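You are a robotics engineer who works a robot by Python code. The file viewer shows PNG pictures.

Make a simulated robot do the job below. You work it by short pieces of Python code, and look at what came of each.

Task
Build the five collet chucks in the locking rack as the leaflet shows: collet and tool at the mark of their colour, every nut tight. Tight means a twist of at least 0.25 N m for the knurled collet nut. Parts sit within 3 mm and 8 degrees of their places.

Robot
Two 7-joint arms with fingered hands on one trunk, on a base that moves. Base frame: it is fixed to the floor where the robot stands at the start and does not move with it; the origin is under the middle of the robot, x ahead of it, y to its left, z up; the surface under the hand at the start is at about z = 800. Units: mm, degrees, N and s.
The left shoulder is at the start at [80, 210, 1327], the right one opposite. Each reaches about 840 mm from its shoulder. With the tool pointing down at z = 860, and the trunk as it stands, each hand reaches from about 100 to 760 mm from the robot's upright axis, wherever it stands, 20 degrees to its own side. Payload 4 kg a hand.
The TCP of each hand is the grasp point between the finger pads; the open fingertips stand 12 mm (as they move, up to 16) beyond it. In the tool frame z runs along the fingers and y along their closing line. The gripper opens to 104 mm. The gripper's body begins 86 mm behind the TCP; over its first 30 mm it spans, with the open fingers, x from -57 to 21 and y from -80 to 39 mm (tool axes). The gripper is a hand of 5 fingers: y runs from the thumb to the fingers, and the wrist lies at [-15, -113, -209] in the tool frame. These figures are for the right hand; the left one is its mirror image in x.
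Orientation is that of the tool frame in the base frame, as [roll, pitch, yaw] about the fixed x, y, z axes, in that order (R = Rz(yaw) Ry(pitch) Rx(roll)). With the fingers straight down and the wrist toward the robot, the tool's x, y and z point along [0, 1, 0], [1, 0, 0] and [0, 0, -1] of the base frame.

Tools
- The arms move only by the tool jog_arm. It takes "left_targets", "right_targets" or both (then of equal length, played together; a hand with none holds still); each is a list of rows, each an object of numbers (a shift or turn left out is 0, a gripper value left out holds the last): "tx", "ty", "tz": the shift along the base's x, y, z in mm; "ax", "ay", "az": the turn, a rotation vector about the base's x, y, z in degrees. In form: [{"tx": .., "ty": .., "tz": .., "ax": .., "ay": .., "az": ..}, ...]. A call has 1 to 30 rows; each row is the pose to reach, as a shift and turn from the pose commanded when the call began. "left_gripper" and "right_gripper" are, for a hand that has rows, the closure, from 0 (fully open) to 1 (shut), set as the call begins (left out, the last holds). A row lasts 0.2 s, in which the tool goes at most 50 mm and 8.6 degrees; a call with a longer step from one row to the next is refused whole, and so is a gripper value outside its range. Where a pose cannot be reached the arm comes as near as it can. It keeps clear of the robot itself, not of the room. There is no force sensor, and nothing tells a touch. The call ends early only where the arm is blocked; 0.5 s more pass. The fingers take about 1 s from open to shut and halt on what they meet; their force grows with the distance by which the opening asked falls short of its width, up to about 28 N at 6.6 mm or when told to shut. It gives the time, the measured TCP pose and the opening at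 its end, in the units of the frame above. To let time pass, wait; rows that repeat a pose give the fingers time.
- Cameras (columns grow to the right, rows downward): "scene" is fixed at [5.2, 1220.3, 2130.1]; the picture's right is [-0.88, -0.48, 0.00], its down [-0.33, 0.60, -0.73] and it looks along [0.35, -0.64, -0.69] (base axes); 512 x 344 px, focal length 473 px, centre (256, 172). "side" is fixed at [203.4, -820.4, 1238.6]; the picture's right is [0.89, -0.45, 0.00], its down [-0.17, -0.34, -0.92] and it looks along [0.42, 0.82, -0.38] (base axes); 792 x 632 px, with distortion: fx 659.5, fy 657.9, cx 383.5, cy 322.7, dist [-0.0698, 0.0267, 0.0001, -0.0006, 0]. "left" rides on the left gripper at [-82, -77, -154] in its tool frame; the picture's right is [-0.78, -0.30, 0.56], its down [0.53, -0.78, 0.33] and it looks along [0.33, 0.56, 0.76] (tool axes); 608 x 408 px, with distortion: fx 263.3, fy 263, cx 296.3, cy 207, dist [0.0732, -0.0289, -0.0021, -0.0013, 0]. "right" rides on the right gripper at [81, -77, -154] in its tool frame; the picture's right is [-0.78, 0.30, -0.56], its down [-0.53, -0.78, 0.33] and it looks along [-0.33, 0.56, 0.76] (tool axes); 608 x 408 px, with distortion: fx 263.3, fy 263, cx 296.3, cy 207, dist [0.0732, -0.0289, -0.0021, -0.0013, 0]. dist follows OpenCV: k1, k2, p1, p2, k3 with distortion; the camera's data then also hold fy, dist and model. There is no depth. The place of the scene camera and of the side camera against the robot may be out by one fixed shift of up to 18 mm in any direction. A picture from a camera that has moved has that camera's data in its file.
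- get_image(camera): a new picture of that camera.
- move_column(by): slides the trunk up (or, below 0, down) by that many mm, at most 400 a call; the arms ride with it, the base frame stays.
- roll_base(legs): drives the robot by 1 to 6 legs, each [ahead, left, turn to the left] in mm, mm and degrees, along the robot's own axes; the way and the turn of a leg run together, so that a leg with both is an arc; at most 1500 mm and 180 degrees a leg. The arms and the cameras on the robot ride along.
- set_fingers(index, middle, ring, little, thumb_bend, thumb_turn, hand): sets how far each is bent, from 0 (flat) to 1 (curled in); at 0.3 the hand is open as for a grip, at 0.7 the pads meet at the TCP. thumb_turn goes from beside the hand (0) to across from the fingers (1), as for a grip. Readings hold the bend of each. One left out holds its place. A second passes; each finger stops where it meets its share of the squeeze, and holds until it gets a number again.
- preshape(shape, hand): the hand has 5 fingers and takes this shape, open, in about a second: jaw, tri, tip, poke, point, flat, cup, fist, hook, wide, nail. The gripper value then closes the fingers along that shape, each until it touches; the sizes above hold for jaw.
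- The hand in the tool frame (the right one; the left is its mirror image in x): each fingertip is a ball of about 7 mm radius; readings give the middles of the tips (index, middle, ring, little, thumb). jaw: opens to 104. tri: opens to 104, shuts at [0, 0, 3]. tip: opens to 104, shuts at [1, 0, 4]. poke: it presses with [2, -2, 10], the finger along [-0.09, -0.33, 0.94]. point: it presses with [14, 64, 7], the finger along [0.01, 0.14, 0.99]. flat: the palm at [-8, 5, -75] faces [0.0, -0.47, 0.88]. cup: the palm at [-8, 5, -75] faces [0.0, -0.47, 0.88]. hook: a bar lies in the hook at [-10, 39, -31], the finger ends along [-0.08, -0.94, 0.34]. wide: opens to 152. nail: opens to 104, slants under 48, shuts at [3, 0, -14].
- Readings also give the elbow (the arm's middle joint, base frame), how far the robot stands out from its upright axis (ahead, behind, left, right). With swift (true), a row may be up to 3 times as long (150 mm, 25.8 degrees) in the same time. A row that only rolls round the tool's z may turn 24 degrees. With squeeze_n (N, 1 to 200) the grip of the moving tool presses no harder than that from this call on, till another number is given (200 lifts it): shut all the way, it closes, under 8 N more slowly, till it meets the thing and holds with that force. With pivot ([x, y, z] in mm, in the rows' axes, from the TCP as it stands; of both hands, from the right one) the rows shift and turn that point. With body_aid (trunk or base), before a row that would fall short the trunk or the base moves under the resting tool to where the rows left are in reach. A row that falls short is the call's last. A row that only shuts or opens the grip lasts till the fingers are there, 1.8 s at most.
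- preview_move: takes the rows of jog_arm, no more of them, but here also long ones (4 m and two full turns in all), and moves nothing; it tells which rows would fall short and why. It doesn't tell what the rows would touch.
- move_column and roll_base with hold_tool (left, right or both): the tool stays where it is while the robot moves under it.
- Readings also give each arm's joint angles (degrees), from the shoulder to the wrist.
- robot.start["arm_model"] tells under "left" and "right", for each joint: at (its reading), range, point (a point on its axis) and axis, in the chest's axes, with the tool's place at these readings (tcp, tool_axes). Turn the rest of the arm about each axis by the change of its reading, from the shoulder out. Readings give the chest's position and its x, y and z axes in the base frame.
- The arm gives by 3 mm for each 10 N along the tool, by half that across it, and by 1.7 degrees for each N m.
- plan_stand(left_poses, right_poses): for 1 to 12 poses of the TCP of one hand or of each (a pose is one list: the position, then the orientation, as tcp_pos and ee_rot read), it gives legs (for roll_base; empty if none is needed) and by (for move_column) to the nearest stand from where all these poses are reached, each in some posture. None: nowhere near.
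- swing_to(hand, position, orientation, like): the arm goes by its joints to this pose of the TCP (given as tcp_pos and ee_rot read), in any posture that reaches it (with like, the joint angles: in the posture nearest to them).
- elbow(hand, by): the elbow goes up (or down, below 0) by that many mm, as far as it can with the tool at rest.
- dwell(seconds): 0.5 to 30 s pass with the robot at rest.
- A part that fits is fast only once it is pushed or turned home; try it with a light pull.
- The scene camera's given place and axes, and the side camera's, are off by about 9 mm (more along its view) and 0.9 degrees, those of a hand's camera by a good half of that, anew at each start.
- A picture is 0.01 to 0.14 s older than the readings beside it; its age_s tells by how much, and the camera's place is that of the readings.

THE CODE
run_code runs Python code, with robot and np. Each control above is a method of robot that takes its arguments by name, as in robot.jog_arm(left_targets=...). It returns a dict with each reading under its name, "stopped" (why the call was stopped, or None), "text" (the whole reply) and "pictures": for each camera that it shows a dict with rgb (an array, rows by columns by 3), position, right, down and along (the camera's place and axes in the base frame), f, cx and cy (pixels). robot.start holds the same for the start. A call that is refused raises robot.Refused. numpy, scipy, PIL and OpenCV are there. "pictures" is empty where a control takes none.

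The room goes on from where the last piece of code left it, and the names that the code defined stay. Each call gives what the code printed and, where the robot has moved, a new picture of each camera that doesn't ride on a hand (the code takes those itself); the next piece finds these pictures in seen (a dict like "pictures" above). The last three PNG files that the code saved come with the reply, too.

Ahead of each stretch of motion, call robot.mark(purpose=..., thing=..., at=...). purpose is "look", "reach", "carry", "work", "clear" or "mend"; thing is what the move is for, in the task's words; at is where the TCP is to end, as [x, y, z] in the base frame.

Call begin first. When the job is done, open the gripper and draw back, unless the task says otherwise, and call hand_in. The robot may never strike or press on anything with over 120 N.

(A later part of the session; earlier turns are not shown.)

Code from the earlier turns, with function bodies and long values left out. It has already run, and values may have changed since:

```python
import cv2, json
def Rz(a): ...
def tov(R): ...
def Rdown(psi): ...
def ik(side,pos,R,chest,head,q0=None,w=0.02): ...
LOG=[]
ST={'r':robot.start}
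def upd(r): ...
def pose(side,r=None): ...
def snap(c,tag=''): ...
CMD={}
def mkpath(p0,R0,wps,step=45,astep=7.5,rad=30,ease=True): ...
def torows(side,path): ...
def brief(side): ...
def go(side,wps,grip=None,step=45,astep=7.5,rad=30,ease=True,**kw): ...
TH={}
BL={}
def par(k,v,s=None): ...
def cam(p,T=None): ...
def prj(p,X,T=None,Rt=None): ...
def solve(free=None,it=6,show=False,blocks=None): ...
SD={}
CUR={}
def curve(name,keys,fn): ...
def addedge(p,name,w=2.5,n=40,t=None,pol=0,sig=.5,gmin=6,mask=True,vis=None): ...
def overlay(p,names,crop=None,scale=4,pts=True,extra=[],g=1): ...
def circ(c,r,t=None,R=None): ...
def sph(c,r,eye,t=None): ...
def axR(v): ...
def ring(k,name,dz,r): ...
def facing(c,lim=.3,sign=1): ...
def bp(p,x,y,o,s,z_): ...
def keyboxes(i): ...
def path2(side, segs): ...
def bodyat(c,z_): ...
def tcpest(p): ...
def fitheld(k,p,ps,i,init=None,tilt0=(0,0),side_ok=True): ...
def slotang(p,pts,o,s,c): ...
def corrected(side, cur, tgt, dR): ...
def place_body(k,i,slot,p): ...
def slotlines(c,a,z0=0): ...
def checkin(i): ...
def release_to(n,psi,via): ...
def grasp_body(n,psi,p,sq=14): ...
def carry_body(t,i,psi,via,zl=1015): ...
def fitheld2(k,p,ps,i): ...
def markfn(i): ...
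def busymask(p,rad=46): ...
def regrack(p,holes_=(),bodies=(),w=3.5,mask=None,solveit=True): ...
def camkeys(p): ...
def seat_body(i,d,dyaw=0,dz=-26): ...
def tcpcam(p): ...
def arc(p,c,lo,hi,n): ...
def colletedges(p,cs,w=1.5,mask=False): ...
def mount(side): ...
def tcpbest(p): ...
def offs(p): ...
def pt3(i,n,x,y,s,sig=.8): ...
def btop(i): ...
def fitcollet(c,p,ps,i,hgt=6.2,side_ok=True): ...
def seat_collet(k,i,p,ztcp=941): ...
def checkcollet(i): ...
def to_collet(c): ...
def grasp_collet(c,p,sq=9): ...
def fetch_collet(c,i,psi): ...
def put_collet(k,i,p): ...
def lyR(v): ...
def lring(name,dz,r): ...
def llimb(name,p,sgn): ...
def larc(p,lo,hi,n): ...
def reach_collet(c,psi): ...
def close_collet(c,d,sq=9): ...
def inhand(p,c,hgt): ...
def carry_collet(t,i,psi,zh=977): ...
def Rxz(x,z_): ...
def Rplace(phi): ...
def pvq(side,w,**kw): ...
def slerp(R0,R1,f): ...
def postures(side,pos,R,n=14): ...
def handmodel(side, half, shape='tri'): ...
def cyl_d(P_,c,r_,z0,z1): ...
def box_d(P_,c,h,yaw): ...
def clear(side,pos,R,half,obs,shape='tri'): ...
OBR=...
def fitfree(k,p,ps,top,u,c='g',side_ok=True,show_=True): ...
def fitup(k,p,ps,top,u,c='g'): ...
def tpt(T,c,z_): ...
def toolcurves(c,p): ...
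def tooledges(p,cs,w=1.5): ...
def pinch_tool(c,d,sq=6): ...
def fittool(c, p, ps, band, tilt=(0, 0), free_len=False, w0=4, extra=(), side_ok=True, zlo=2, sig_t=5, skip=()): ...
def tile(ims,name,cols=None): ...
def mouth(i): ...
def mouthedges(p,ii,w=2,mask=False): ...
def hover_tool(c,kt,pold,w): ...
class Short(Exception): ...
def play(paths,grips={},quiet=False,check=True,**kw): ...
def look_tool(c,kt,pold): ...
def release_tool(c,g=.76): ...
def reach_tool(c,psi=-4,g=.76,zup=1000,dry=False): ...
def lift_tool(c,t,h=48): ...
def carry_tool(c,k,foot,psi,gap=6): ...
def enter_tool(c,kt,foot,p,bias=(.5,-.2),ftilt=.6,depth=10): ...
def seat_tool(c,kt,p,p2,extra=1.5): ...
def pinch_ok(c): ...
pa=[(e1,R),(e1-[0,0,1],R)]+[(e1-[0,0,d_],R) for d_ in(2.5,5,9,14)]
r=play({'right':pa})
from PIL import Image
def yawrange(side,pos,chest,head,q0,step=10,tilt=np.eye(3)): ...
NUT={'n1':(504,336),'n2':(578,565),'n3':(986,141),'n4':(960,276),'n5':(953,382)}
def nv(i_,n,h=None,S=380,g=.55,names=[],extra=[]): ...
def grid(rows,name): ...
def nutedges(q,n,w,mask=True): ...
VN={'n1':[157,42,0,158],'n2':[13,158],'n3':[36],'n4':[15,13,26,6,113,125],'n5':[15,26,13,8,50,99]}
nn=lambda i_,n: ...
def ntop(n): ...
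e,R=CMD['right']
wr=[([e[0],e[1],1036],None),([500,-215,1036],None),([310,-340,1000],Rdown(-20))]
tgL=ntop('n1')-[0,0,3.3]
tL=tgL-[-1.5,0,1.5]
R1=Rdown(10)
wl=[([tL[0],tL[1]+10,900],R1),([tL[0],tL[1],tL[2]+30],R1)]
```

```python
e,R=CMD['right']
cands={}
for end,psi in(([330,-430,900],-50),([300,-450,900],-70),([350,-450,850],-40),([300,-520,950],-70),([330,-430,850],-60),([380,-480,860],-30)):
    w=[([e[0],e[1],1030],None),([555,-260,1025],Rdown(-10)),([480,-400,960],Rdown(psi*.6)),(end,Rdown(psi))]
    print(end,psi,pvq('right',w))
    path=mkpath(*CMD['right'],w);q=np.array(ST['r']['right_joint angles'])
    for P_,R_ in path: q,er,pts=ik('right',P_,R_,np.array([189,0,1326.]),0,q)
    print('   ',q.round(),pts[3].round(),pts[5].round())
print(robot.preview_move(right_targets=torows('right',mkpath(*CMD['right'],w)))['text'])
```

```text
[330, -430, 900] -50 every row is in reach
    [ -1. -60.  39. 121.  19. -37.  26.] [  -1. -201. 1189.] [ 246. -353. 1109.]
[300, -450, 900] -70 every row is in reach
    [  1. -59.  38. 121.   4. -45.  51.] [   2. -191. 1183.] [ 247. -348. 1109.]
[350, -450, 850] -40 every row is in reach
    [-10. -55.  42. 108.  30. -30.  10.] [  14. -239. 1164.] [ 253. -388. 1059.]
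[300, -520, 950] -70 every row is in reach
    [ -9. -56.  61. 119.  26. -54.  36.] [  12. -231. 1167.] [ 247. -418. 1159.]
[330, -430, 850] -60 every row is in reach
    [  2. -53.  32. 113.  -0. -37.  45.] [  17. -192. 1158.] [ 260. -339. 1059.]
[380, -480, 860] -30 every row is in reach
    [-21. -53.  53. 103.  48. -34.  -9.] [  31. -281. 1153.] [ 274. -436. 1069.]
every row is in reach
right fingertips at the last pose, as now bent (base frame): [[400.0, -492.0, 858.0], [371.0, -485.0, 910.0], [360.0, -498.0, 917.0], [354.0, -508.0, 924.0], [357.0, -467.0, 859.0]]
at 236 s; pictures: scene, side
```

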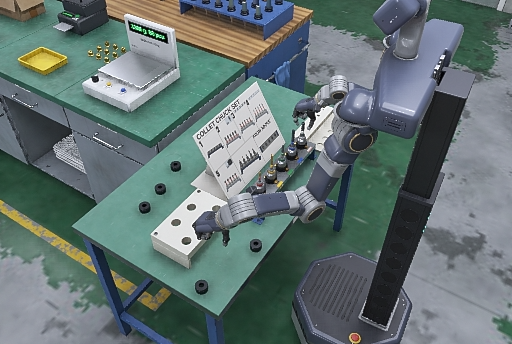

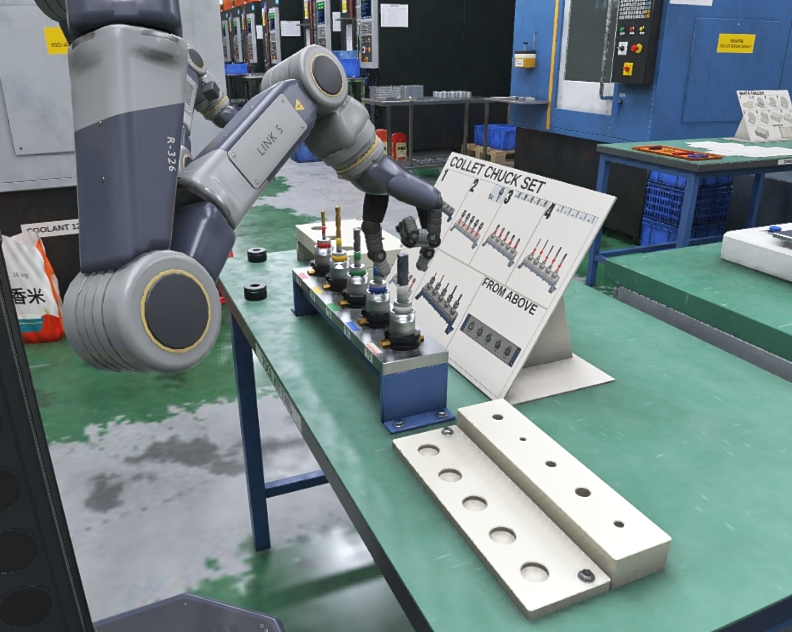

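```python
def tipmask(p,grow=9.5):
    m=np.full(p['rgb'].shape[:2],255,np.uint8);tc,Rc=tcpcam(p);T=np.array(p['rd'][p['cam']+'_fingertips']);C_=cam(p)[1]
    sx=-1 if p['cam']=='left' else 1
    def seg(a,b,r0,r1):
        for f in np.linspace(0,1,8):
            X=tc+Rc@(a+(b-a)*f);u=prj(p,X[None])[0];cv2.circle(m,(int(round(u[0])),int(round(u[1]))),int((r0+(r1-r0)*f)*263/np.linalg.norm(X-C_)+1.5),0,-1)
    th=T[4];ip=th+[0,-9,-20];mc=th+[3*sx,-14,-52]
    seg(th,ip,8,10);seg(ip,mc,10,16);seg(mc,np.array([6*sx,-29,-95.]),16,20)
    return m
def check_open(n,tg):
    p=snap('left',n+' open');ps=snap('side')
    m=tipmask(p)
    for w_ in(3.5,2,1.5):
        print(nutedges(p,n,w_,mask=m),end=' ');solve(free=['pp%d'%p['id']]+(['N'+n] if n=='n3' else []))
    tc,Rc=tcpcam(p);d=tg-(3*tc+pose('left')[0])/4
    print('pp',TH['pp%d'%p['id']],'cam',tc,'to go',d,'in tool',Rc.T@d)
    T=np.array(ST['r']['left_fingertips'])@Rc.T+tc;a=prj(ps,ntop(n))[0]
    tile([overlay(p,[n+'top',n+'hole',n+'bot'],(240,170,400,350),5,g=.7,extra=[sph(T[j],7,cam(p)[1]) for j in(0,1,4)]),overlay(ps,[n+'top',n+'bot'],(a[0]-40,a[1]-50,a[0]+40,a[1]+30),10,g=.7,extra=[sph(T[j],7,cam(ps)[1]) for j in(0,1,4)])],'a.png')
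    return p,d
e,R=CMD['right']
wr=[([e[0],e[1],1030],None),([555,-260,1025],Rdown(-10)),([470,-410,950],Rdown(-32)),([300,-445,865],Rdown(-52))]
print(pvq('right',wr))
par_=mkpath(*CMD['right'],wr,rad=30)
pa=mkpath(*CMD['left'],wl,rad=25,step=32);pa+=mkpath(*pa[-1],[(tL,R1)],step=12,ease=False)
print(len(par_),len(pa))
if len(pa)<len(par_): pa=[CMD['left']]*(len(par_)-len(pa))+pa
robot.mark(purpose='reach',thing='collet nut',at=[float(x) for x in tgL])
r=play({'left':pa,'right':par_});print(r['left_fingertips'])
p,d=check_open('n1',tgL)
```

```text
every row is in reach
13 12
left t 239.4 pos [501.8 335.  820.2] rot [-180.0, -0.1, 100.1] err [-3.5 -1.5  1.9] [0.1 0.  0.1] open 62.4 elbow [155.2, 146.0, 1059.6] q [27.4, -22.1, 10.9, 102.7, 26.1, -49.6, -38.0]
right t 239.4 pos [ 296.5 -444.   866.8] rot [179.9, 0.0, 38.3] err [-3.5  1.   1.8] [-0.1 -0.1  0.3] open 34.9 elbow [9.3, -170.5, 1179.7] q [5.6, -57.8, 39.3, 112.7, 27.9, -29.8, 12.2]
[[-8.9, 38.2, 4.8], [8.8, 37.8, 4.0], [25.2, -7.1, -56.2], [36.2, -7.9, -62.4], [0.1, -39.2, 2.1]]
[11, 13, 12] [12, 13, 13] [12, 12, 13] pp [ 1.1  0.7 -0.3  0.  -0.  -0. ] cam [504.  336.5 819.6] to go [0.3 0.3 0.1] in tool [ 0.3  0.3 -0.1]
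at 239 s; pictures: scene, side, a.png
```

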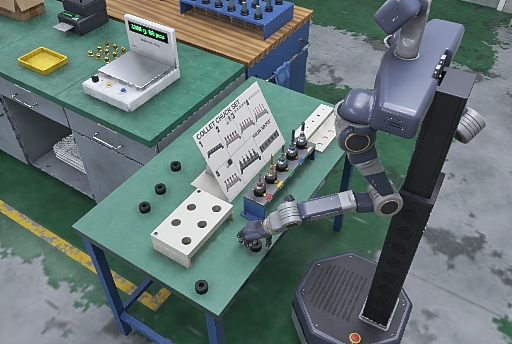

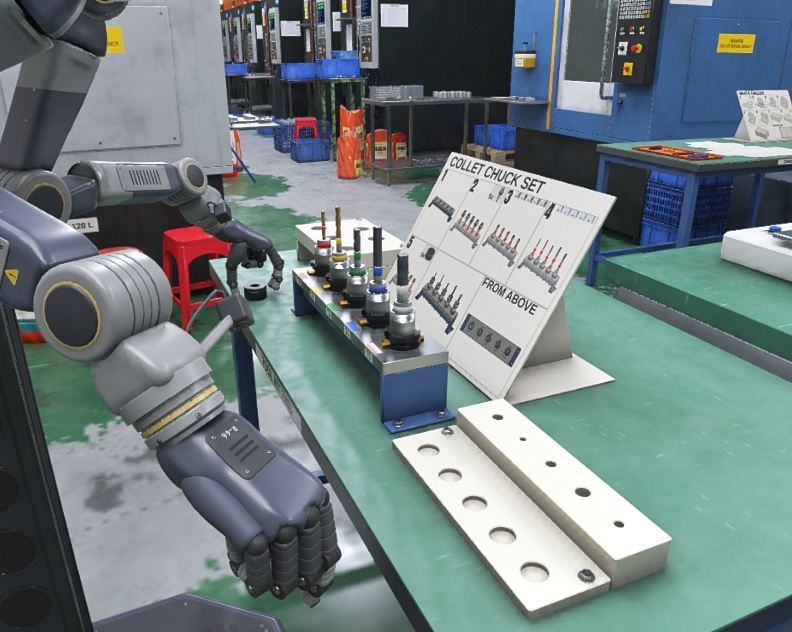

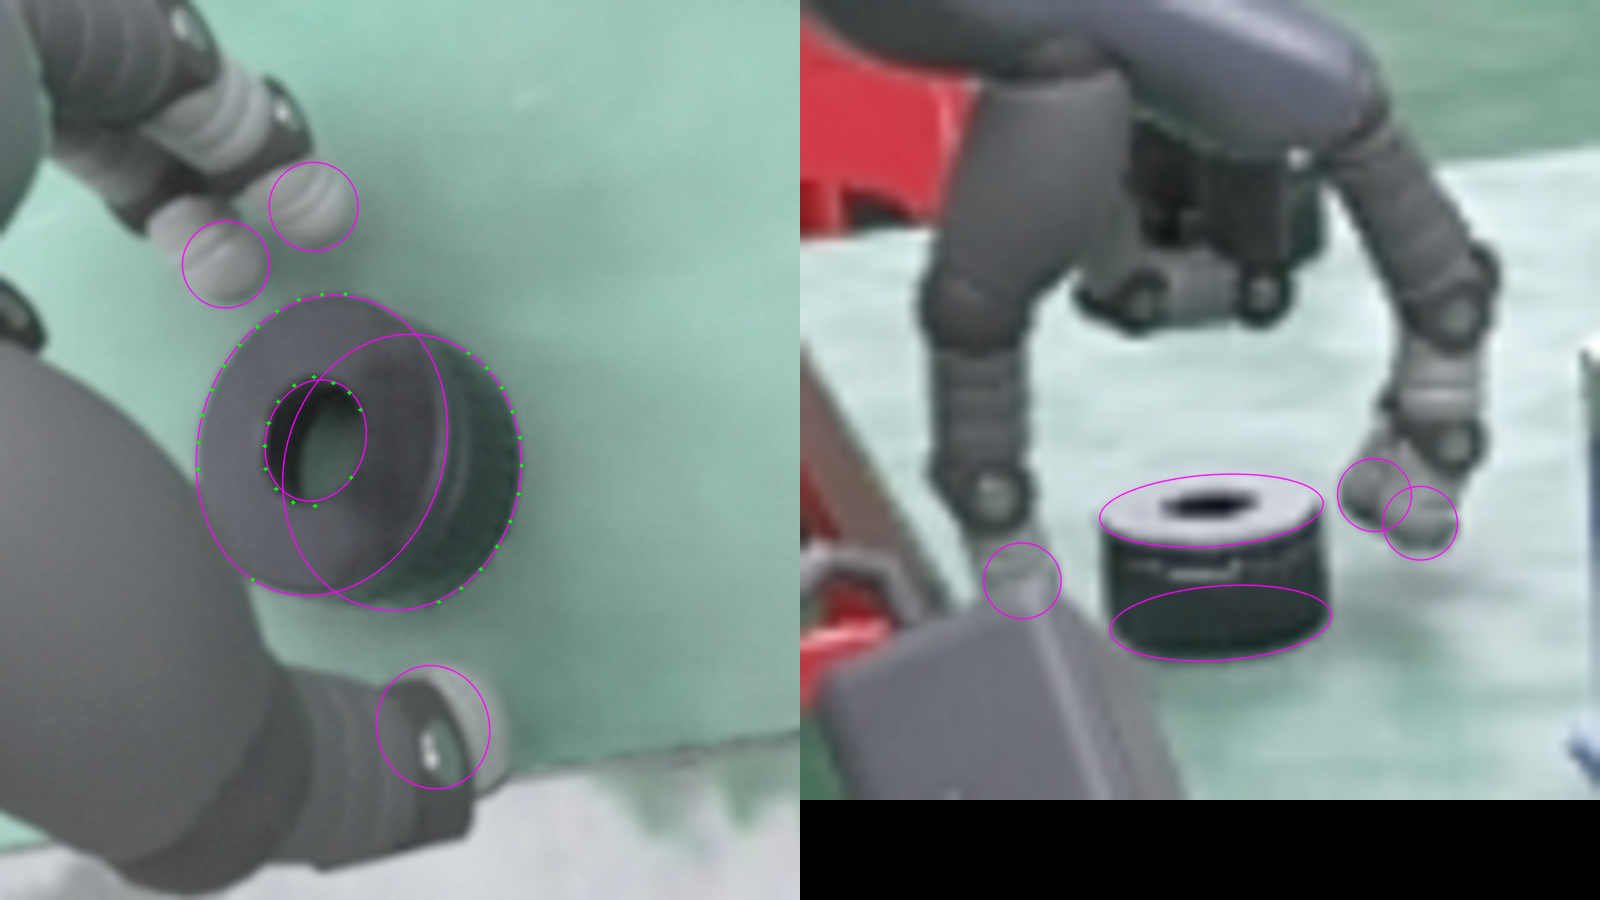

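```python
def fitnut(p,ps,guess,tilt=(0,0),w0=3,sig_t=4,side=True,extra=(),extra3=[],sig_p=(3,3,2),quiet=False):
    k='U%d'%p['id'];TH.pop(k,None);par(k,[*guess,*tilt],[*sig_p,sig_t,sig_t]);Rt,Rk,rh,Hn=TH['nd']
    ring(k,k+'top',0,Rt);ring(k,k+'hole',0,rh);ring(k,k+'bot',-Hn+.5,Rk)
    m=tipmask(p);tc,Rc=tcpcam(p);T=np.array(p['rd']['left_fingertips'])@Rc.T+tc
    for j in(0,1):
        u=prj(p,T[j][None])[0];cv2.circle(m,(int(u[0]),int(u[1])),11,0,-1)
    if ps is not None:
        ms=np.full(ps['rgb'].shape[:2],255,np.uint8);sc=660/np.linalg.norm(T[0]-cam(ps)[1])
        for j in(0,1,4):
            if np.dot(T[j]-TH[k][:3],cam(ps)[1]-TH[k][:3])>-4*900:
                for dz in(0,7,14):
                    u=prj(ps,(T[j]+[0,0,dz])[None])[0];cv2.circle(ms,(int(round(u[0])),int(round(u[1]))),int(9*sc+1),0,-1)
    for w in(w0,2,1.5,1.2):
        c=TH[k]
        addedge(p,k+'top',w=w,t=arc(p,c,.27,.73,24),mask=m,gmin=8);addedge(p,k+'bot',w=w,t=arc(p,c,-.2,.2,16),mask=m,gmin=8)
        addedge(p,k+'top2',w=w,t=arc(p,c,-.15,.15,10),mask=m,gmin=8) if k+'top2' in CUR else None
        addedge(p,k+'hole',w=min(w,2),n=24,mask=m,gmin=5,sig=.7)
        if ps is not None and side:
            addedge(ps,k+'bot',w=min(w,2),t=arc(ps,c,-.17,.17,12),mask=ms,gmin=12);addedge(ps,k+'top',w=min(w,1.5),t=arc(ps,c,-.15,.15,10),mask=ms,gmin=12,sig=.7)
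        solve(free=[k])
    v=TH[k];u=Rc.T@axR(v)[:,2]
    if not quiet: print('nut top',v,'sd',SD[k].round(2),'| in tool',Rc.T@(v[:3]-tc),'axis',np.degrees(u[:2]).round(1),'tcp',tc,'offs',offs(p))
    N=[k+s for s in('top','hole','bot')];ims=[overlay(p,N+list(extra),(250,190,380,330),6,g=.7,extra=extra3)]
    if ps is not None:
        a=prj(ps,v[None,:3])[0];h=55*660/np.linalg.norm(v[:3]-cam(ps)[1]);ims.append(overlay(ps,N+list(extra),(a[0]-h*.9,a[1]-h,a[0]+h*.9,a[1]+h),420/h,g=.7,extra=extra3))
    tile(ims,'a.png')
    for kk in [kk for kk in BL if kk[0]=='e' and kk[2].startswith(k)]: BL.pop(kk)
    return k
e,R=CMD['left']
r=play({'left':[(e,R)]},{'left':1.0},squeeze_n=14);print(r['left_fingertips'])
p=snap('left','n1 shut');ps=snap('side')
kn=fitnut(p,ps,ntop('n1'))
```

```text
left t 241.1 pos [501.4 334.8 820.2] rot [-180.0, -0.1, 100.1] err [-3.9 -1.7  1.9] [0.1 0.  0.1] open 34.3 elbow [149.9, 144.4, 1055.9] q [27.4, -22.1, 10.9, 102.7, 26.1, -49.6, -38.0]
[[-7.9, 24.1, 3.8], [9.0, 25.0, 3.9], [25.5, -7.4, -58.2], [35.6, -8.1, -63.9], [-0.3, -25.2, 3.2]]
nut top [502.3 336.  823.5  -0.7   1. ] sd [0.2 0.3 0.4 0.7 0.8] | in tool [ 0.5 -0.2 -3.6] axis [0.6 1.1] tcp [502.5 335.5 819.9] offs [-3.1 -1.2  1.7]
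at 241 s; pictures: scene, side, a.png
```

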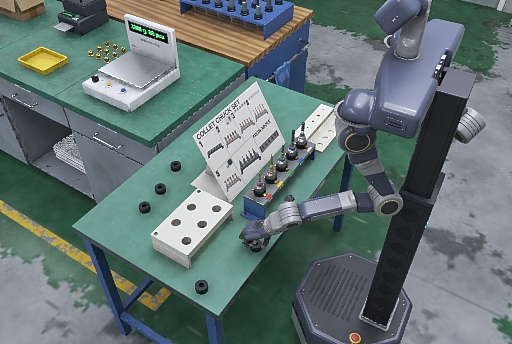

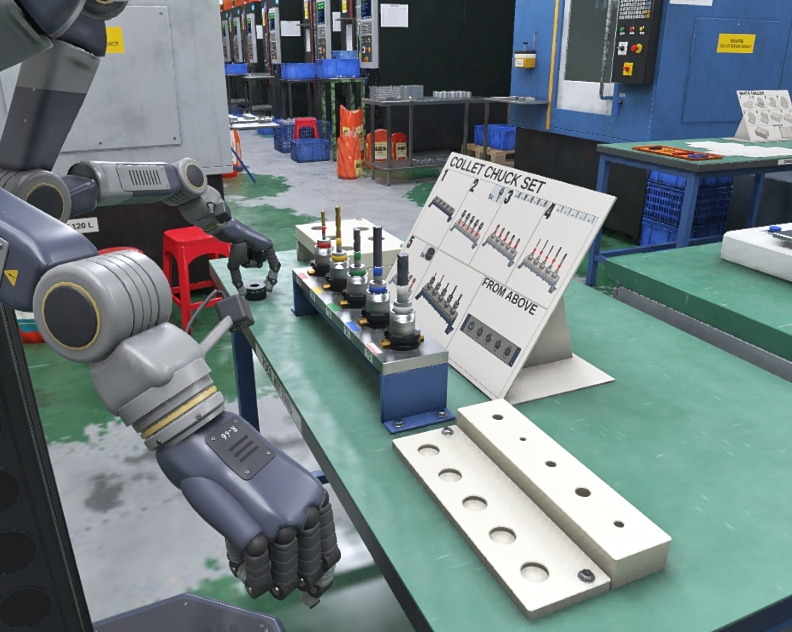

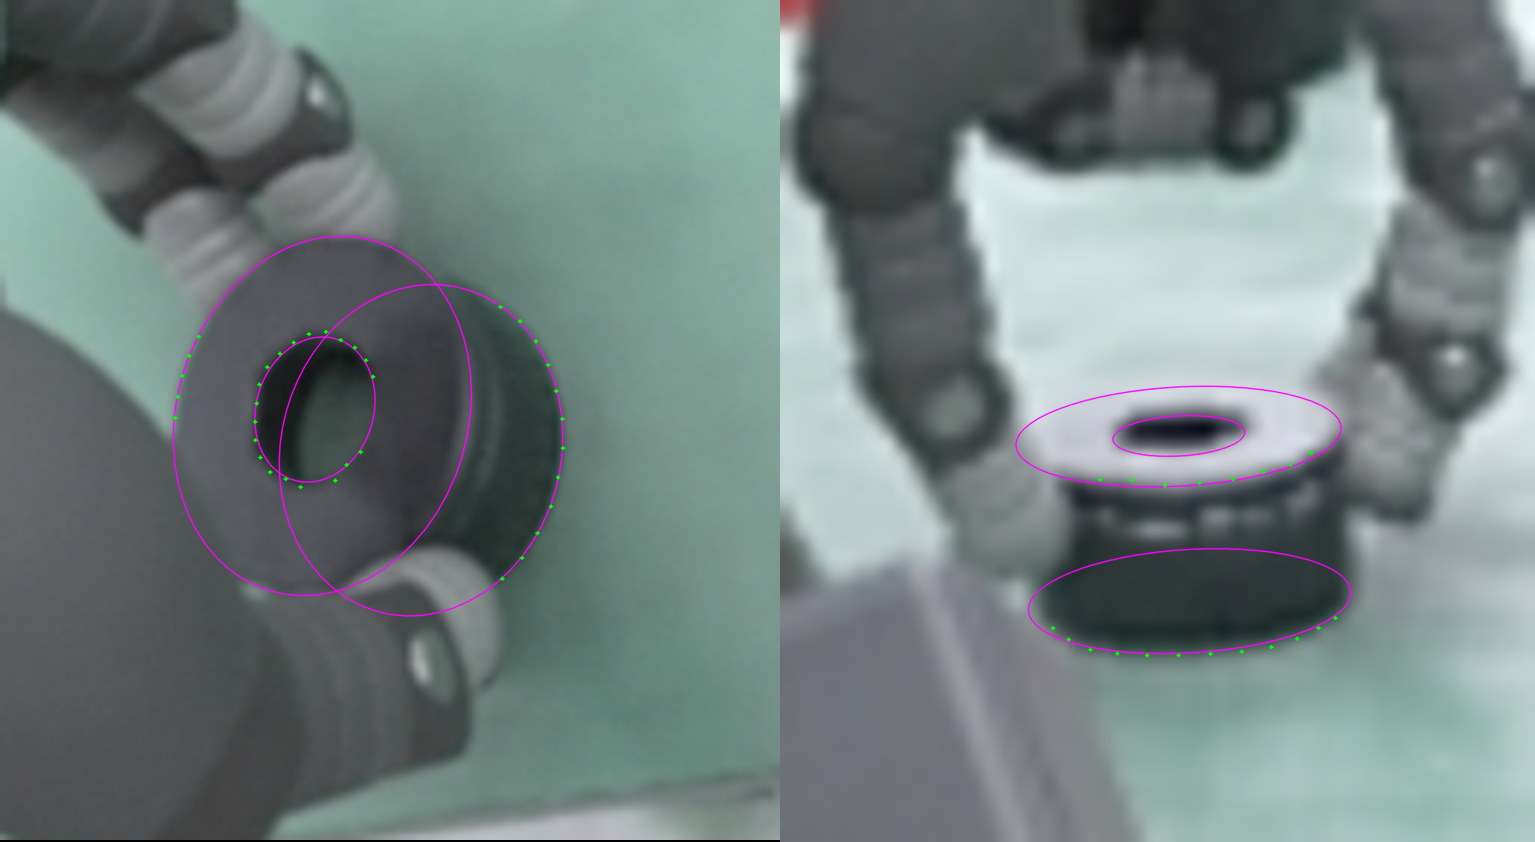

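```python
robot.mark(purpose='carry',thing='collet nut',at=[580,170,950])
r=upd(robot.move_column(by=110));print(r['text'][:900])
for s in CMD: CMD[s]=(CMD[s][0]+[0,0,110],CMD[s][1])
brief('left');print(r['left_fingertips'])
p=snap('left','n1 lifted');ps=snap('side')
tc,Rc=tcpcam(p);kn=fitnut(p,ps,tc+Rc@[.5,-.2,-3.6])
Image.fromarray(p['rgb']).resize((1216,816),Image.LANCZOS).save('b.png')
```

```text
t: 243.0
left_tcp_pos: [503.8, 335.9, 929.4]
left_ee_rot: [-180.0, -0.1, 100.0]
left_opening: 33.5
left_shape: tri
left_bend: [0.58, 0.57, 1.0, 1.0, 0.57, 1.0]
left_fingertips: [[-9.1, 22.3, 3.9], [8.9, 24.1, 3.5], [24.6, -4.6, -66.5], [36.9, -4.7, -70.1], [-0.3, -25.2, 3.2]]
left_joint angles: [28.3, -21.9, 10.4, 102.6, 26.1, -49.7, -38.5]
left_elbow: [156.7, 146.1, 1162.8]
right_tcp_pos: [298.3, -444.5, 975.9]
right_ee_rot: [179.9, 0.0, 38.3]
right_opening: 34.9
right_shape: tip
right_bend: [0.56, 0.93, 0.95, 0.96, 0.56, 1.0]
right_fingertips: [[0.2, 23.7, 3.7], [-9.2, -3.3, -46.6], [-24.5, -6.5, -54.2], [-37.5, -8.0, -62.1], [0.3, -24.6, 3.1]]
right_joint angles: [5.9, -57.5, 39.6, 112.7, 28.4, -30.0, 11.4]
right_elbow: [7.8, -170.6, 1290.6]
trunk travel left (down, up): [-812.0, 28.0]
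robot x, y, heading: [185.8, -1.7, 0.3]
stands out: [376.0, 270.0, 401.0, 501.0]
chest position: [18
left t 243.0 pos [503.8 335.9 929.4] rot [-180.0, -0.1, 100.0] err [-1.5 -0.6  1.1] [0.1 0.  0. ] open 33.5 elbow [156.7, 146.1, 1162.8] q [28.3, -21.9, 10.4, 102.6, 26.1, -49.7, -38.5]
[[-9.1, 22.3, 3.9], [8.9, 24.1, 3.5], [24.6, -4.6, -66.5], [36.9, -4.7, -70.1], [-0.3, -25.2, 3.2]]
nut top [503.3 337.3 931.8  -1.    0. ] sd [0.2 0.3 0.3 0.7 0.8] | in tool [ 0.7 -0.7 -3.2] axis [1.  0.3] tcp [504.1 336.7 928.6] offs [-1.3 -0.   0.5]
at 243 s; pictures: scene, side, a.png, b.png
```

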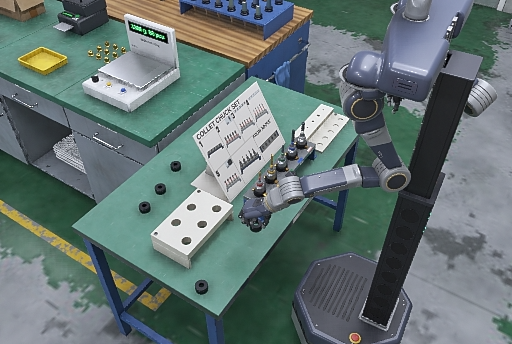

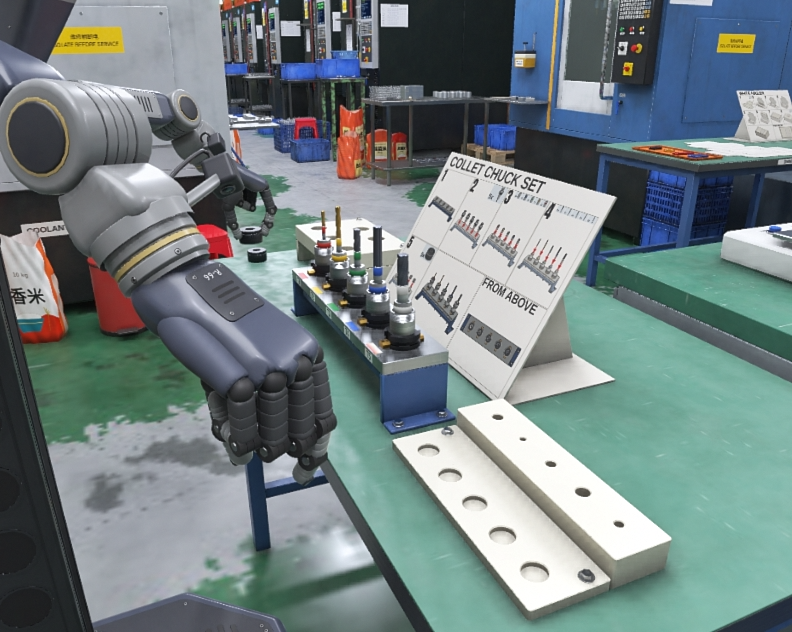

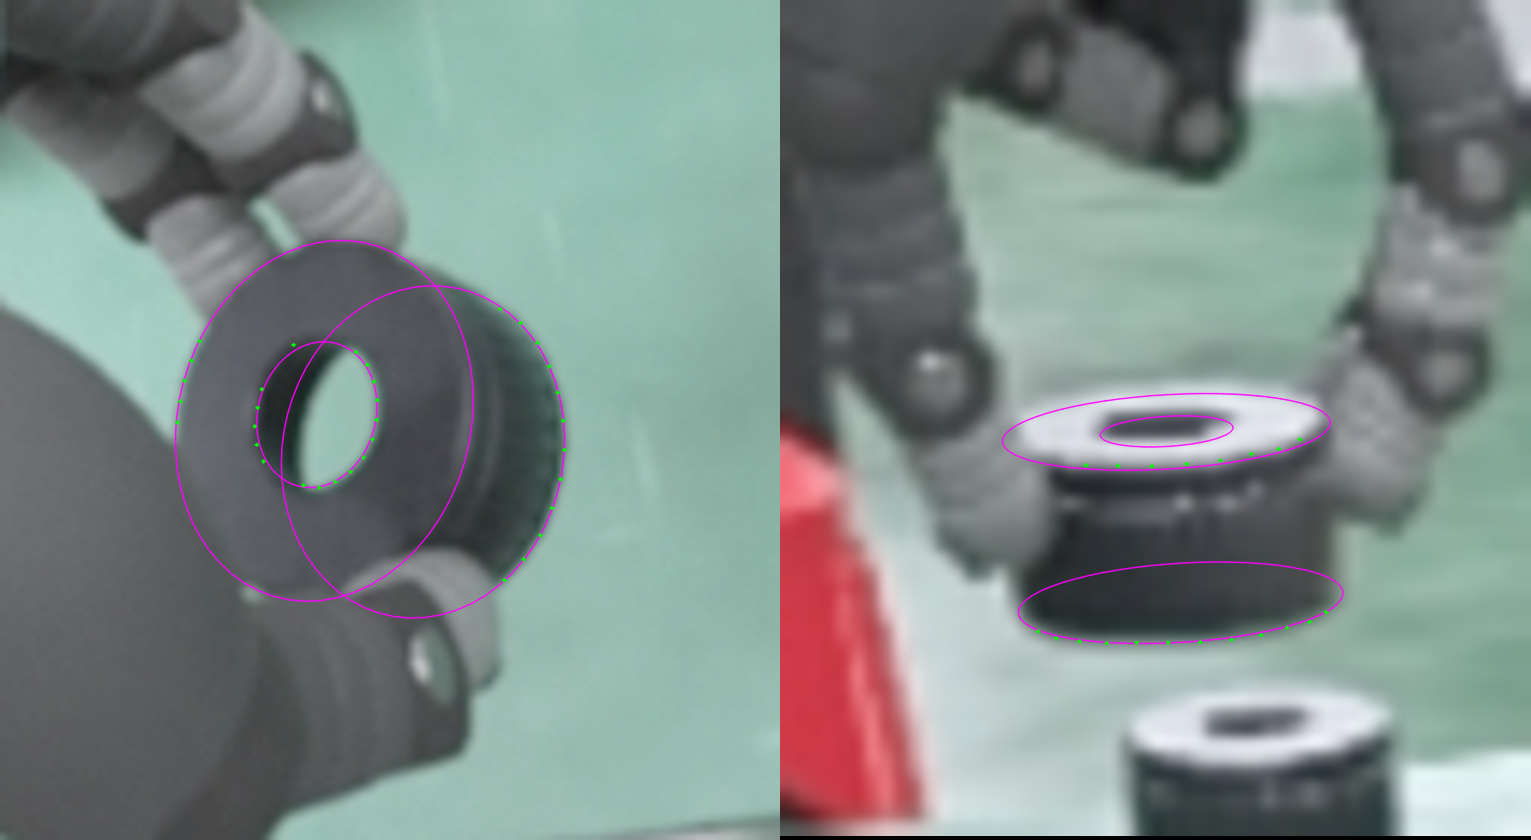

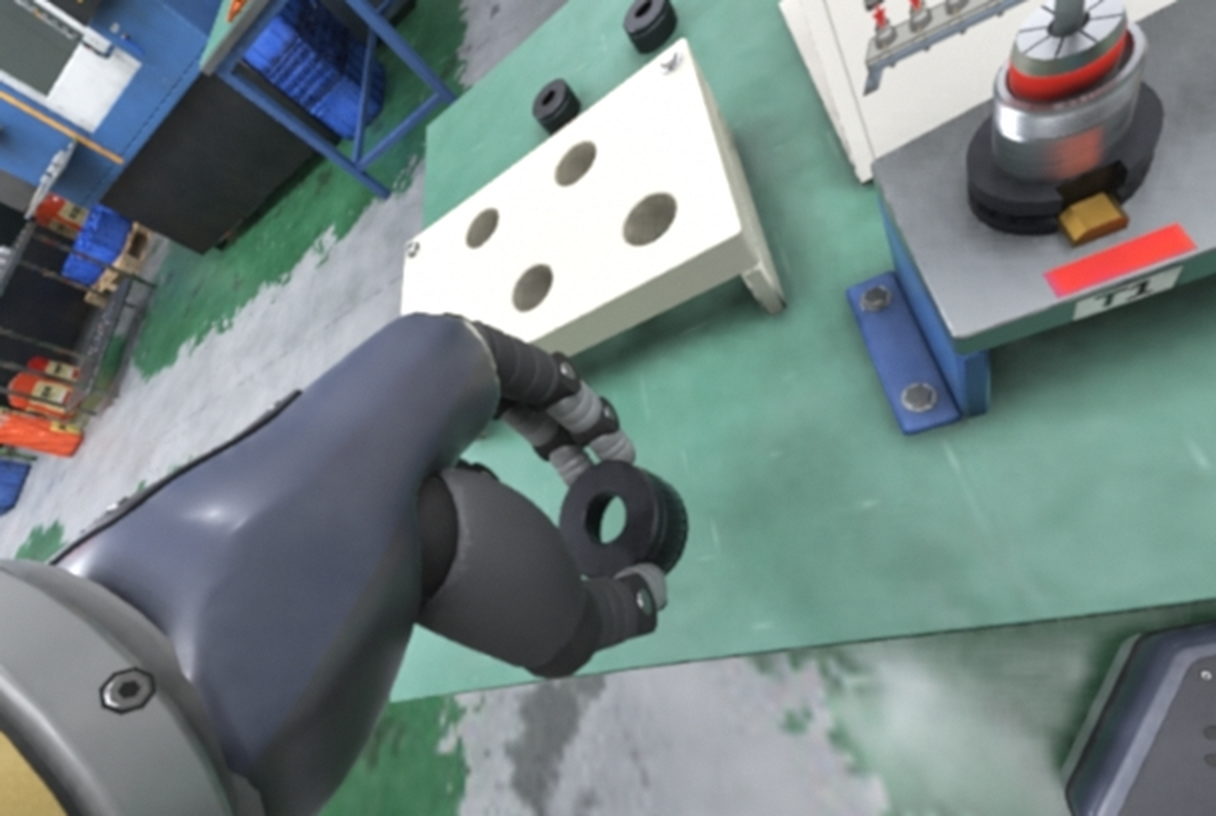

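```python
def pv_rows(side,path):
    t=robot.preview_move(**{side+'_targets':torows(side,path)})['text']; return t.split('\n')[0][:200]
def try_strokes(i,psis,span=200,pre=[]):
    e,R=CMD['left'];c=mouth(i)[:2]
    for psi in psis:
        path=pre+[(np.array([*c,1045.]),Rdown(psi)),(np.array([*c,990.]),Rdown(psi)),(np.array([*c,945.]),Rdown(psi))]
        n0=len(path);A=list(range(20,span+1,20))
        path+=[(np.array([*c,945.]),Rdown(psi-a)) for a in A+A[-2::-1]+[0]]
        print(psi,'rows before stroke',n0,pv_rows('left',path))
e,R=CMD['left']
try_strokes(0,(80,60,45,30,10),pre=[(e+[5,-10,70],R),(np.array([550,240,1035.]),Rdown(20))])
try_strokes(0,(60,45,30),span=240,pre=[(e+[5,-10,70],R),(np.array([550,240,1035.]),Rdown(20))])
```

```text
80 rows before stroke 5 every row is in reach
60 rows before stroke 5 every row is in reach
45 rows before stroke 5 every row is in reach
30 rows before stroke 5 every row is in reach
10 rows before stroke 5 left hand would fall short: row 15, 16 (row 15: joint 1 at its end (1 is at the shoulder); short by 2.0 mm and 63.0 degrees; another posture of the arm reaches the last pose; with body_aid the robot l
60 rows before stroke 5 left hand would fall short: row 17, 18 (row 17: joint 1 at its end (1 is at the shoulder); short by 1.0 mm and 73.0 degrees; another posture of the arm reaches the last pose; with body_aid the robot l
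45 rows before stroke 5 left hand would fall short: row 19, 20, 21, 22, 23 (row 19: joint 1 at its end (1 is at the shoulder); short by 1.0 mm and 71.0 degrees; another posture of the arm reaches the last pose; with body_aid
30 rows before stroke 5 left hand would fall short: row 16, 17, 18, 19 (row 16: joint 1 at its end (1 is at the shoulder); short by 2.0 mm and 63.0 degrees; another posture of the arm reaches the last pose; with body_aid the
at 243 s; pictures: scene, side
```

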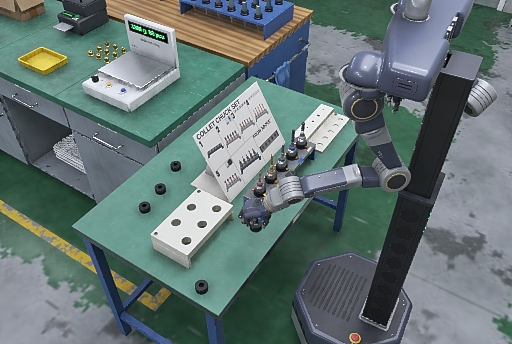

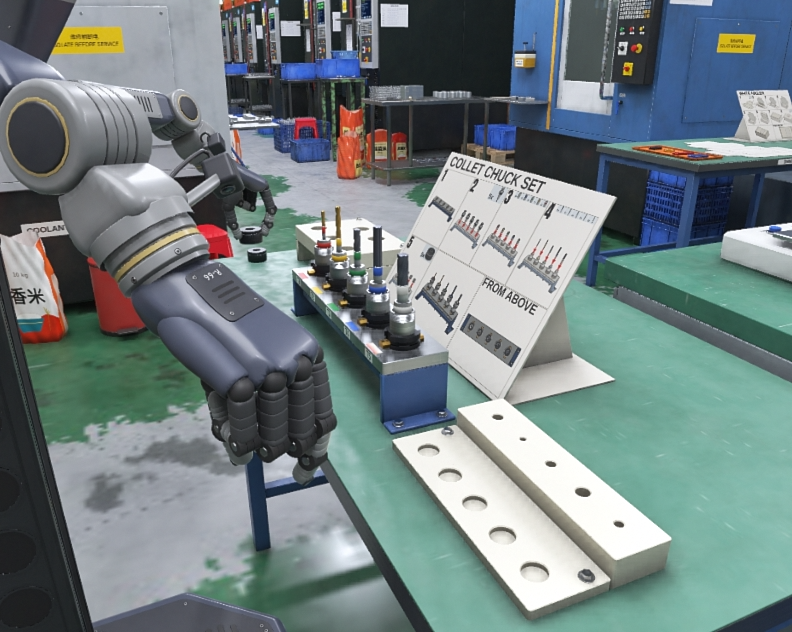

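```python
def nut_in_tool(kn,p):
    tc,Rc=tcpcam(p);v=TH[kn];return Rc.T@(v[:3]-tc),Rc.T@axR(v)[:,2]
def look_nut(i,kn,pold,tag='',side=True,sig_t=2,w0=3):
    bt,ut=nut_in_tool(kn,pold)
    p=snap('left',tag);ps=snap('side')
    regrack(p,w=3.5,mask=busymask(p,50))
    tc,Rc=tcpcam(p);u=Rc@ut
    k=fitnut(p,ps,tc+Rc@bt,(-np.degrees(u[1]),np.degrees(u[0])),sig_t=sig_t,side=side,w0=w0,sig_p=(2,2,1.5),extra3=[circ(btop(i),15.5),circ(btop(i)*[1,1,0]+[0,0,901],22.5)])
    v=TH[k];bot=v[:3]-23*axR(v)[:,2];print('bottom',bot,'- nose top',bot-btop(i))
    return k,p,ps
print([btop(i) for i in range(5)])
bt,ut=nut_in_tool(kn,p);R1=Rdown(45);OFF=np.array([-1.8,-.3,1.5])
t=np.r_[btop(0)[:2],948+23]-R1@bt-OFF
e,R=CMD['left']
w=[([e[0]+8,e[1]-15,1000],None),([t[0]-12,t[1]+25,1036],Rdown(40)),([t[0],t[1],1036],R1),([t[0],t[1],1022],R1)]
pa=mkpath(*CMD['left'],w,rad=14,step=38);pa+=mkpath(*pa[-1],[(t,R1)],step=14,ease=False)
r=play({'left':pa});print(r['left_fingertips'])
kn,p,ps=look_nut(0,kn,p,'n1 over red')
```

```text
[array([579.4, 169.8, 931.6]), array([574.5,  92.4, 931.6]), array([569.8,  14.3, 931.6]), array([563.6, -63.2, 931.6]), array([ 560. , -141.9,  931.6])]
left t 246.2 pos [580.8 171.2 969.1] rot [179.9, 0.0, 134.9] err [-1.3  1.1  2.8] [ 0.1 -0.1 -0.1] open 33.0 elbow [201.7, 193.7, 1140.8] q [28.5, -9.5, -47.7, 99.1, -40.7, -76.5, 66.6]
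[[-9.1, 22.3, 3.9], [8.9, 24.1, 3.5], [24.6, -4.6, -66.5], [36.9, -4.7, -70.1], [-0.3, -25.2, 3.2]]
reg 166 [3, 20, 0, 0, 8, 0, 0] [0.23, 0.1, -0.22, -0.0, -0.01, -0.01] [0.27, 0.27, 0.6, 0.06, 0.06, 0.06]
nut top [579.5 170.2 970.   -0.5   0.4] sd [0.2 0.3 0.3 0.7 0.7] | in tool [ 0.2 -0.9 -2.9] axis [0.1 0.7] tcp [580.2 170.7 967.1] offs [-1.7  0.7  1.4]
bottom [579.4 170.  947. ] - nose top [-0.   0.2 15.4]
at 246 s; pictures: scene, side, a.png
```

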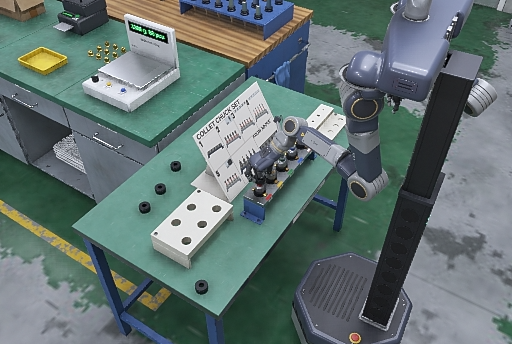

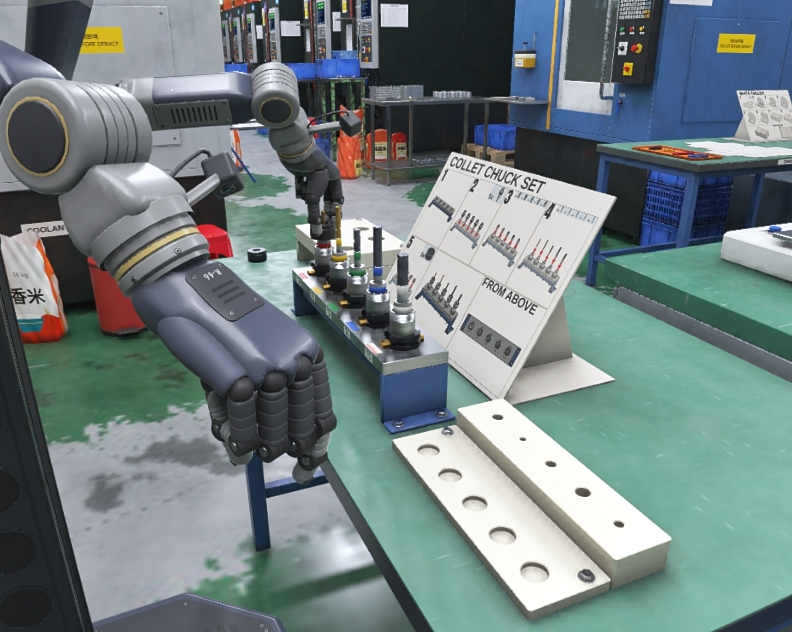

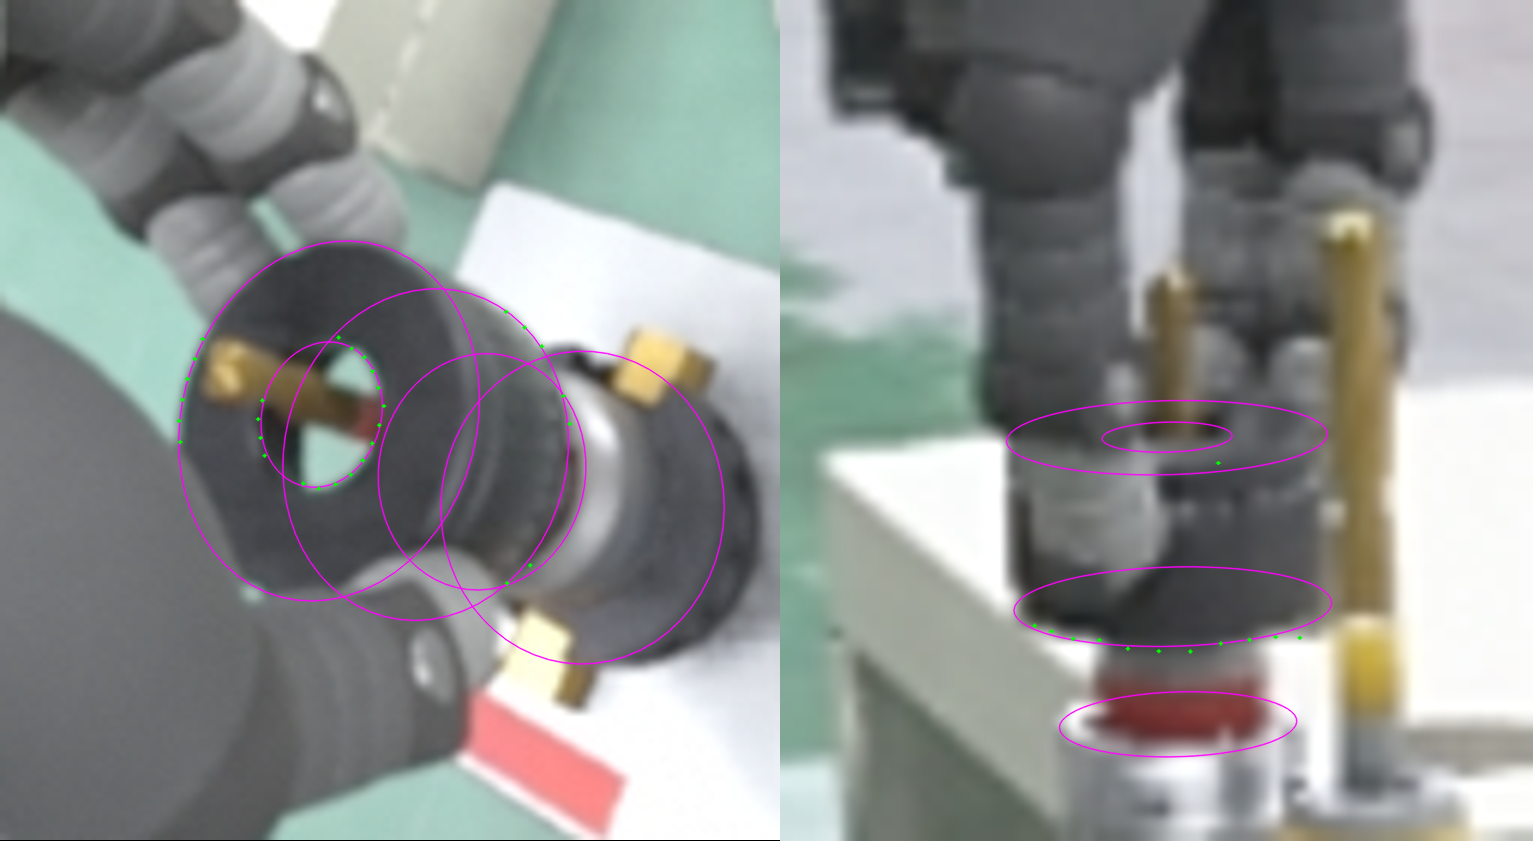

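```python
e,R=CMD['left'];e1=e+[.4,0,0]
r=play({'left':[(e1-[0,0,d_],R) for d_ in(5,10,13.5,16,18)]});print(r['left_fingertips'])
kn,p,ps=look_nut(0,kn,p,'n1 on red')
```

```text
left t 247.4 pos [581.4 170.1 950.7] rot [179.7, 0.1, 134.9] err [-1.1 -0.   2.4] [ 0.1 -0.3 -0.1] open 32.9 elbow [201.5, 185.6, 1142.7] q [31.4, -10.4, -49.3, 96.1, -41.9, -73.1, 67.8]
[[-9.1, 22.3, 3.9], [8.9, 24.1, 3.5], [24.6, -4.6, -66.5], [36.9, -4.7, -70.1], [-0.3, -25.2, 3.2]]
reg 168 [0, 20, 0, 0, 7, 0, 0] [0.47, -1.18, -0.43, -0.03, -0.01, -0.0] [0.27, 0.26, 0.67, 0.06, 0.06, 0.06]
nut top [580.  170.3 954.7  -1.6   0.4] sd [0.2 0.4 0.4 0.9 0.8] | in tool [ 0.7 -0.4 -3.1] axis [0.8 1.7] tcp [580.7 170.  951.7] offs [-1.6 -0.1  3. ]
bottom [579.8 169.6 931.7] - nose top [ 0.4 -0.2  0.1]
at 247 s; pictures: scene, side, a.png
```

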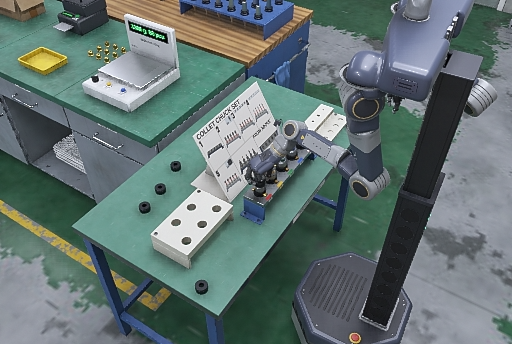

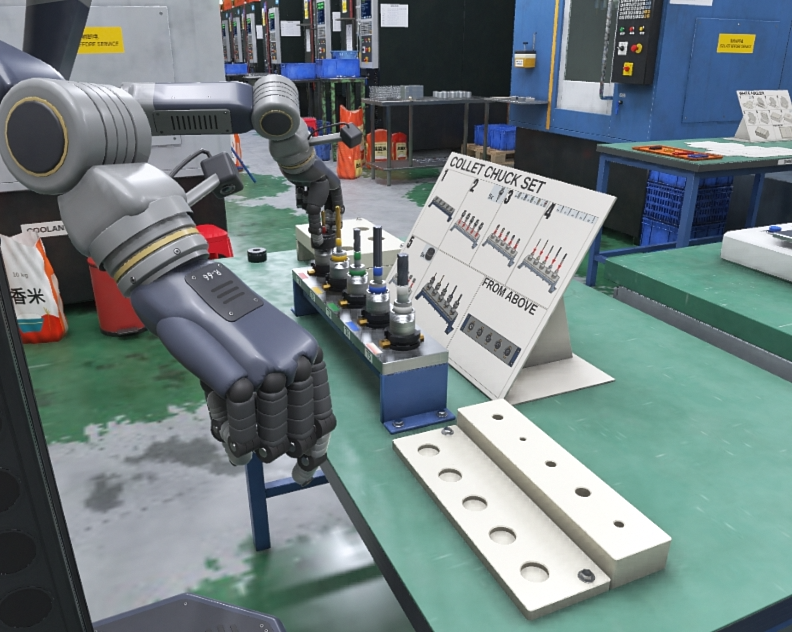

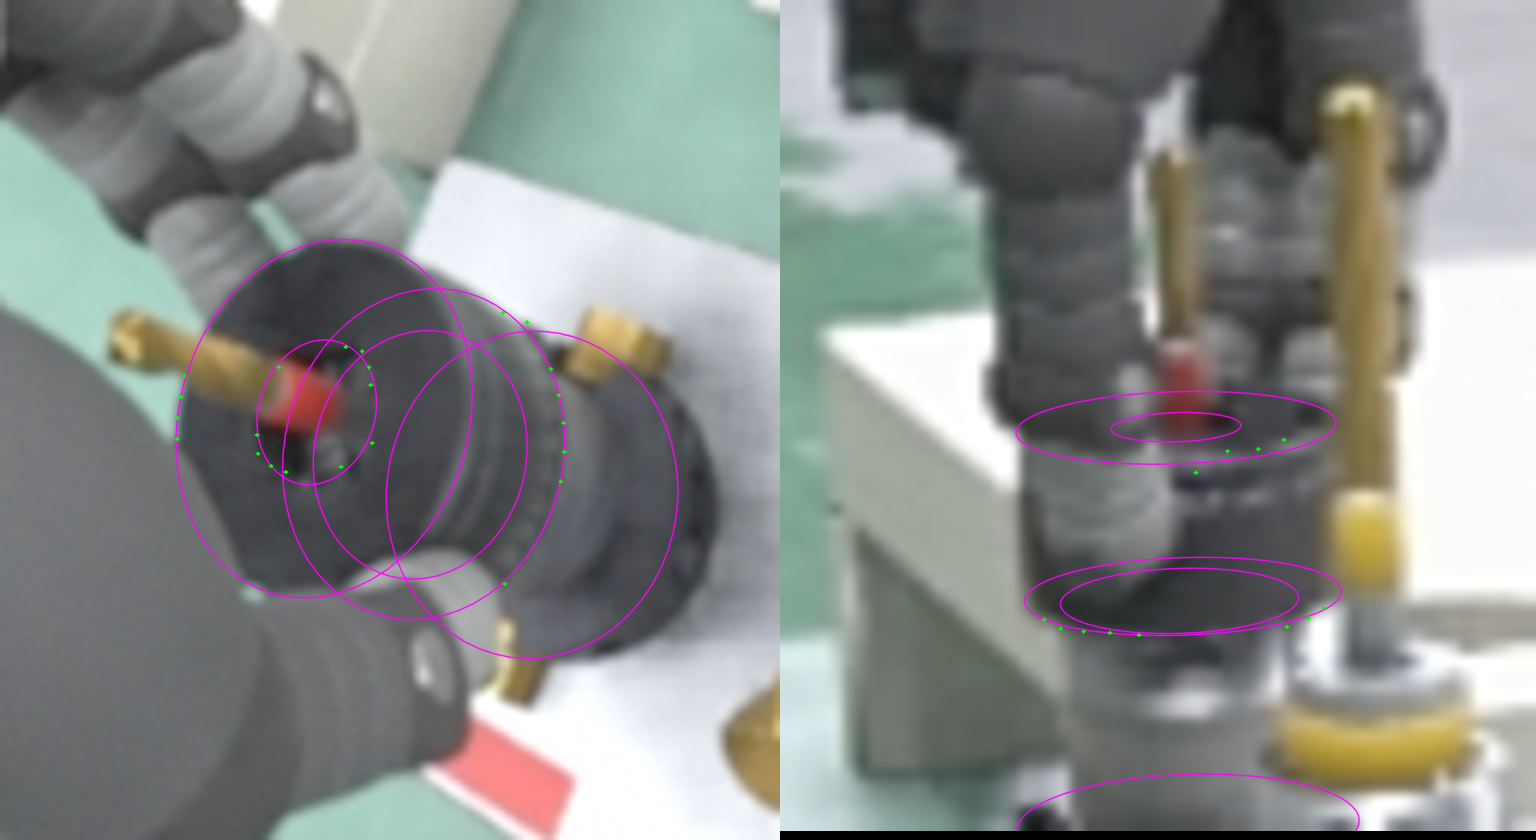

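```python
def turn_path(deg,dz,ctr_tool=(.4,-.6),step=18,dxy=(0,0)):
    e,R=CMD['left'];c=e+R@[*ctr_tool,0]
    n=int(np.ceil(abs(deg)/step+.9));w=np.ones(n);w[0]=.6;w[-1]=.5;f=np.cumsum(w)/w.sum()
    return [(c+Rz(deg*x)@(e-c)+[dxy[0]*x,dxy[1]*x,dz*x],Rz(deg*x)@R) for x in f]
def twist():
    r=ST['r'];T=np.array(r['left_fingertips']);p_,R_=pose('left')
    print('  twist err %.2f'%tov(R_@CMD['left'][1].T)[2],'tips',T[[0,1,4]].tolist(),'shear %.1f'%(T[:2,0].mean()-T[4,0]),r.get("left joints allow a turn about the tool's z of"))
robot.mark(purpose='work',thing='collet nut',at=[580,170,950])
e,R=CMD['left']
r=play({'left':[(e-[0,0,.7],R)]+[(a-[0,0,.7],b) for a,b in turn_path(-180,-.8,step=15)]});twist()
kn,p,ps=look_nut(0,kn,p,'n1 turn1')
Image.fromarray(p['rgb']).resize((1216,816),Image.LANCZOS).save('b.png')
```

```text
left t 250.5 pos [577.9 170.6 950.9] rot [-180.0, 0.0, -44.8] err [-3.2  0.8  4.1] [ 0.  -0.   0.2] open 33.8 elbow [369.6, 237.4, 1155.6] q [12.6, 24.2, -13.1, 63.5, 32.5, -113.0, -130.9]
  twist err 0.20 tips [[-7.9, 21.5, 3.9], [8.2, 23.6, 3.8], [-2.0, -26.2, 3.5]] shear 2.1 [90.0, -240.0]
reg 170 [11, 0, 0, 0, 7, 10, 0] [1.42, -1.94, -0.25, -0.03, -0.05, -0.03] [0.28, 0.32, 0.72, 0.06, 0.06, 0.06]
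nut top [579.8 169.9 954.1   0.2   0.1] sd [0.2 0.2 0.3 1.  0.9] | in tool [-0.2 -1.4 -3.8] axis [0.3 0. ] tcp [579.  168.7 950.2] offs [-2.5 -0.5  3.7]
bottom [579.7 169.9 931.1] - nose top [ 0.4  0.1 -0.5]
at 251 s; pictures: scene, side, a.png, b.png
```

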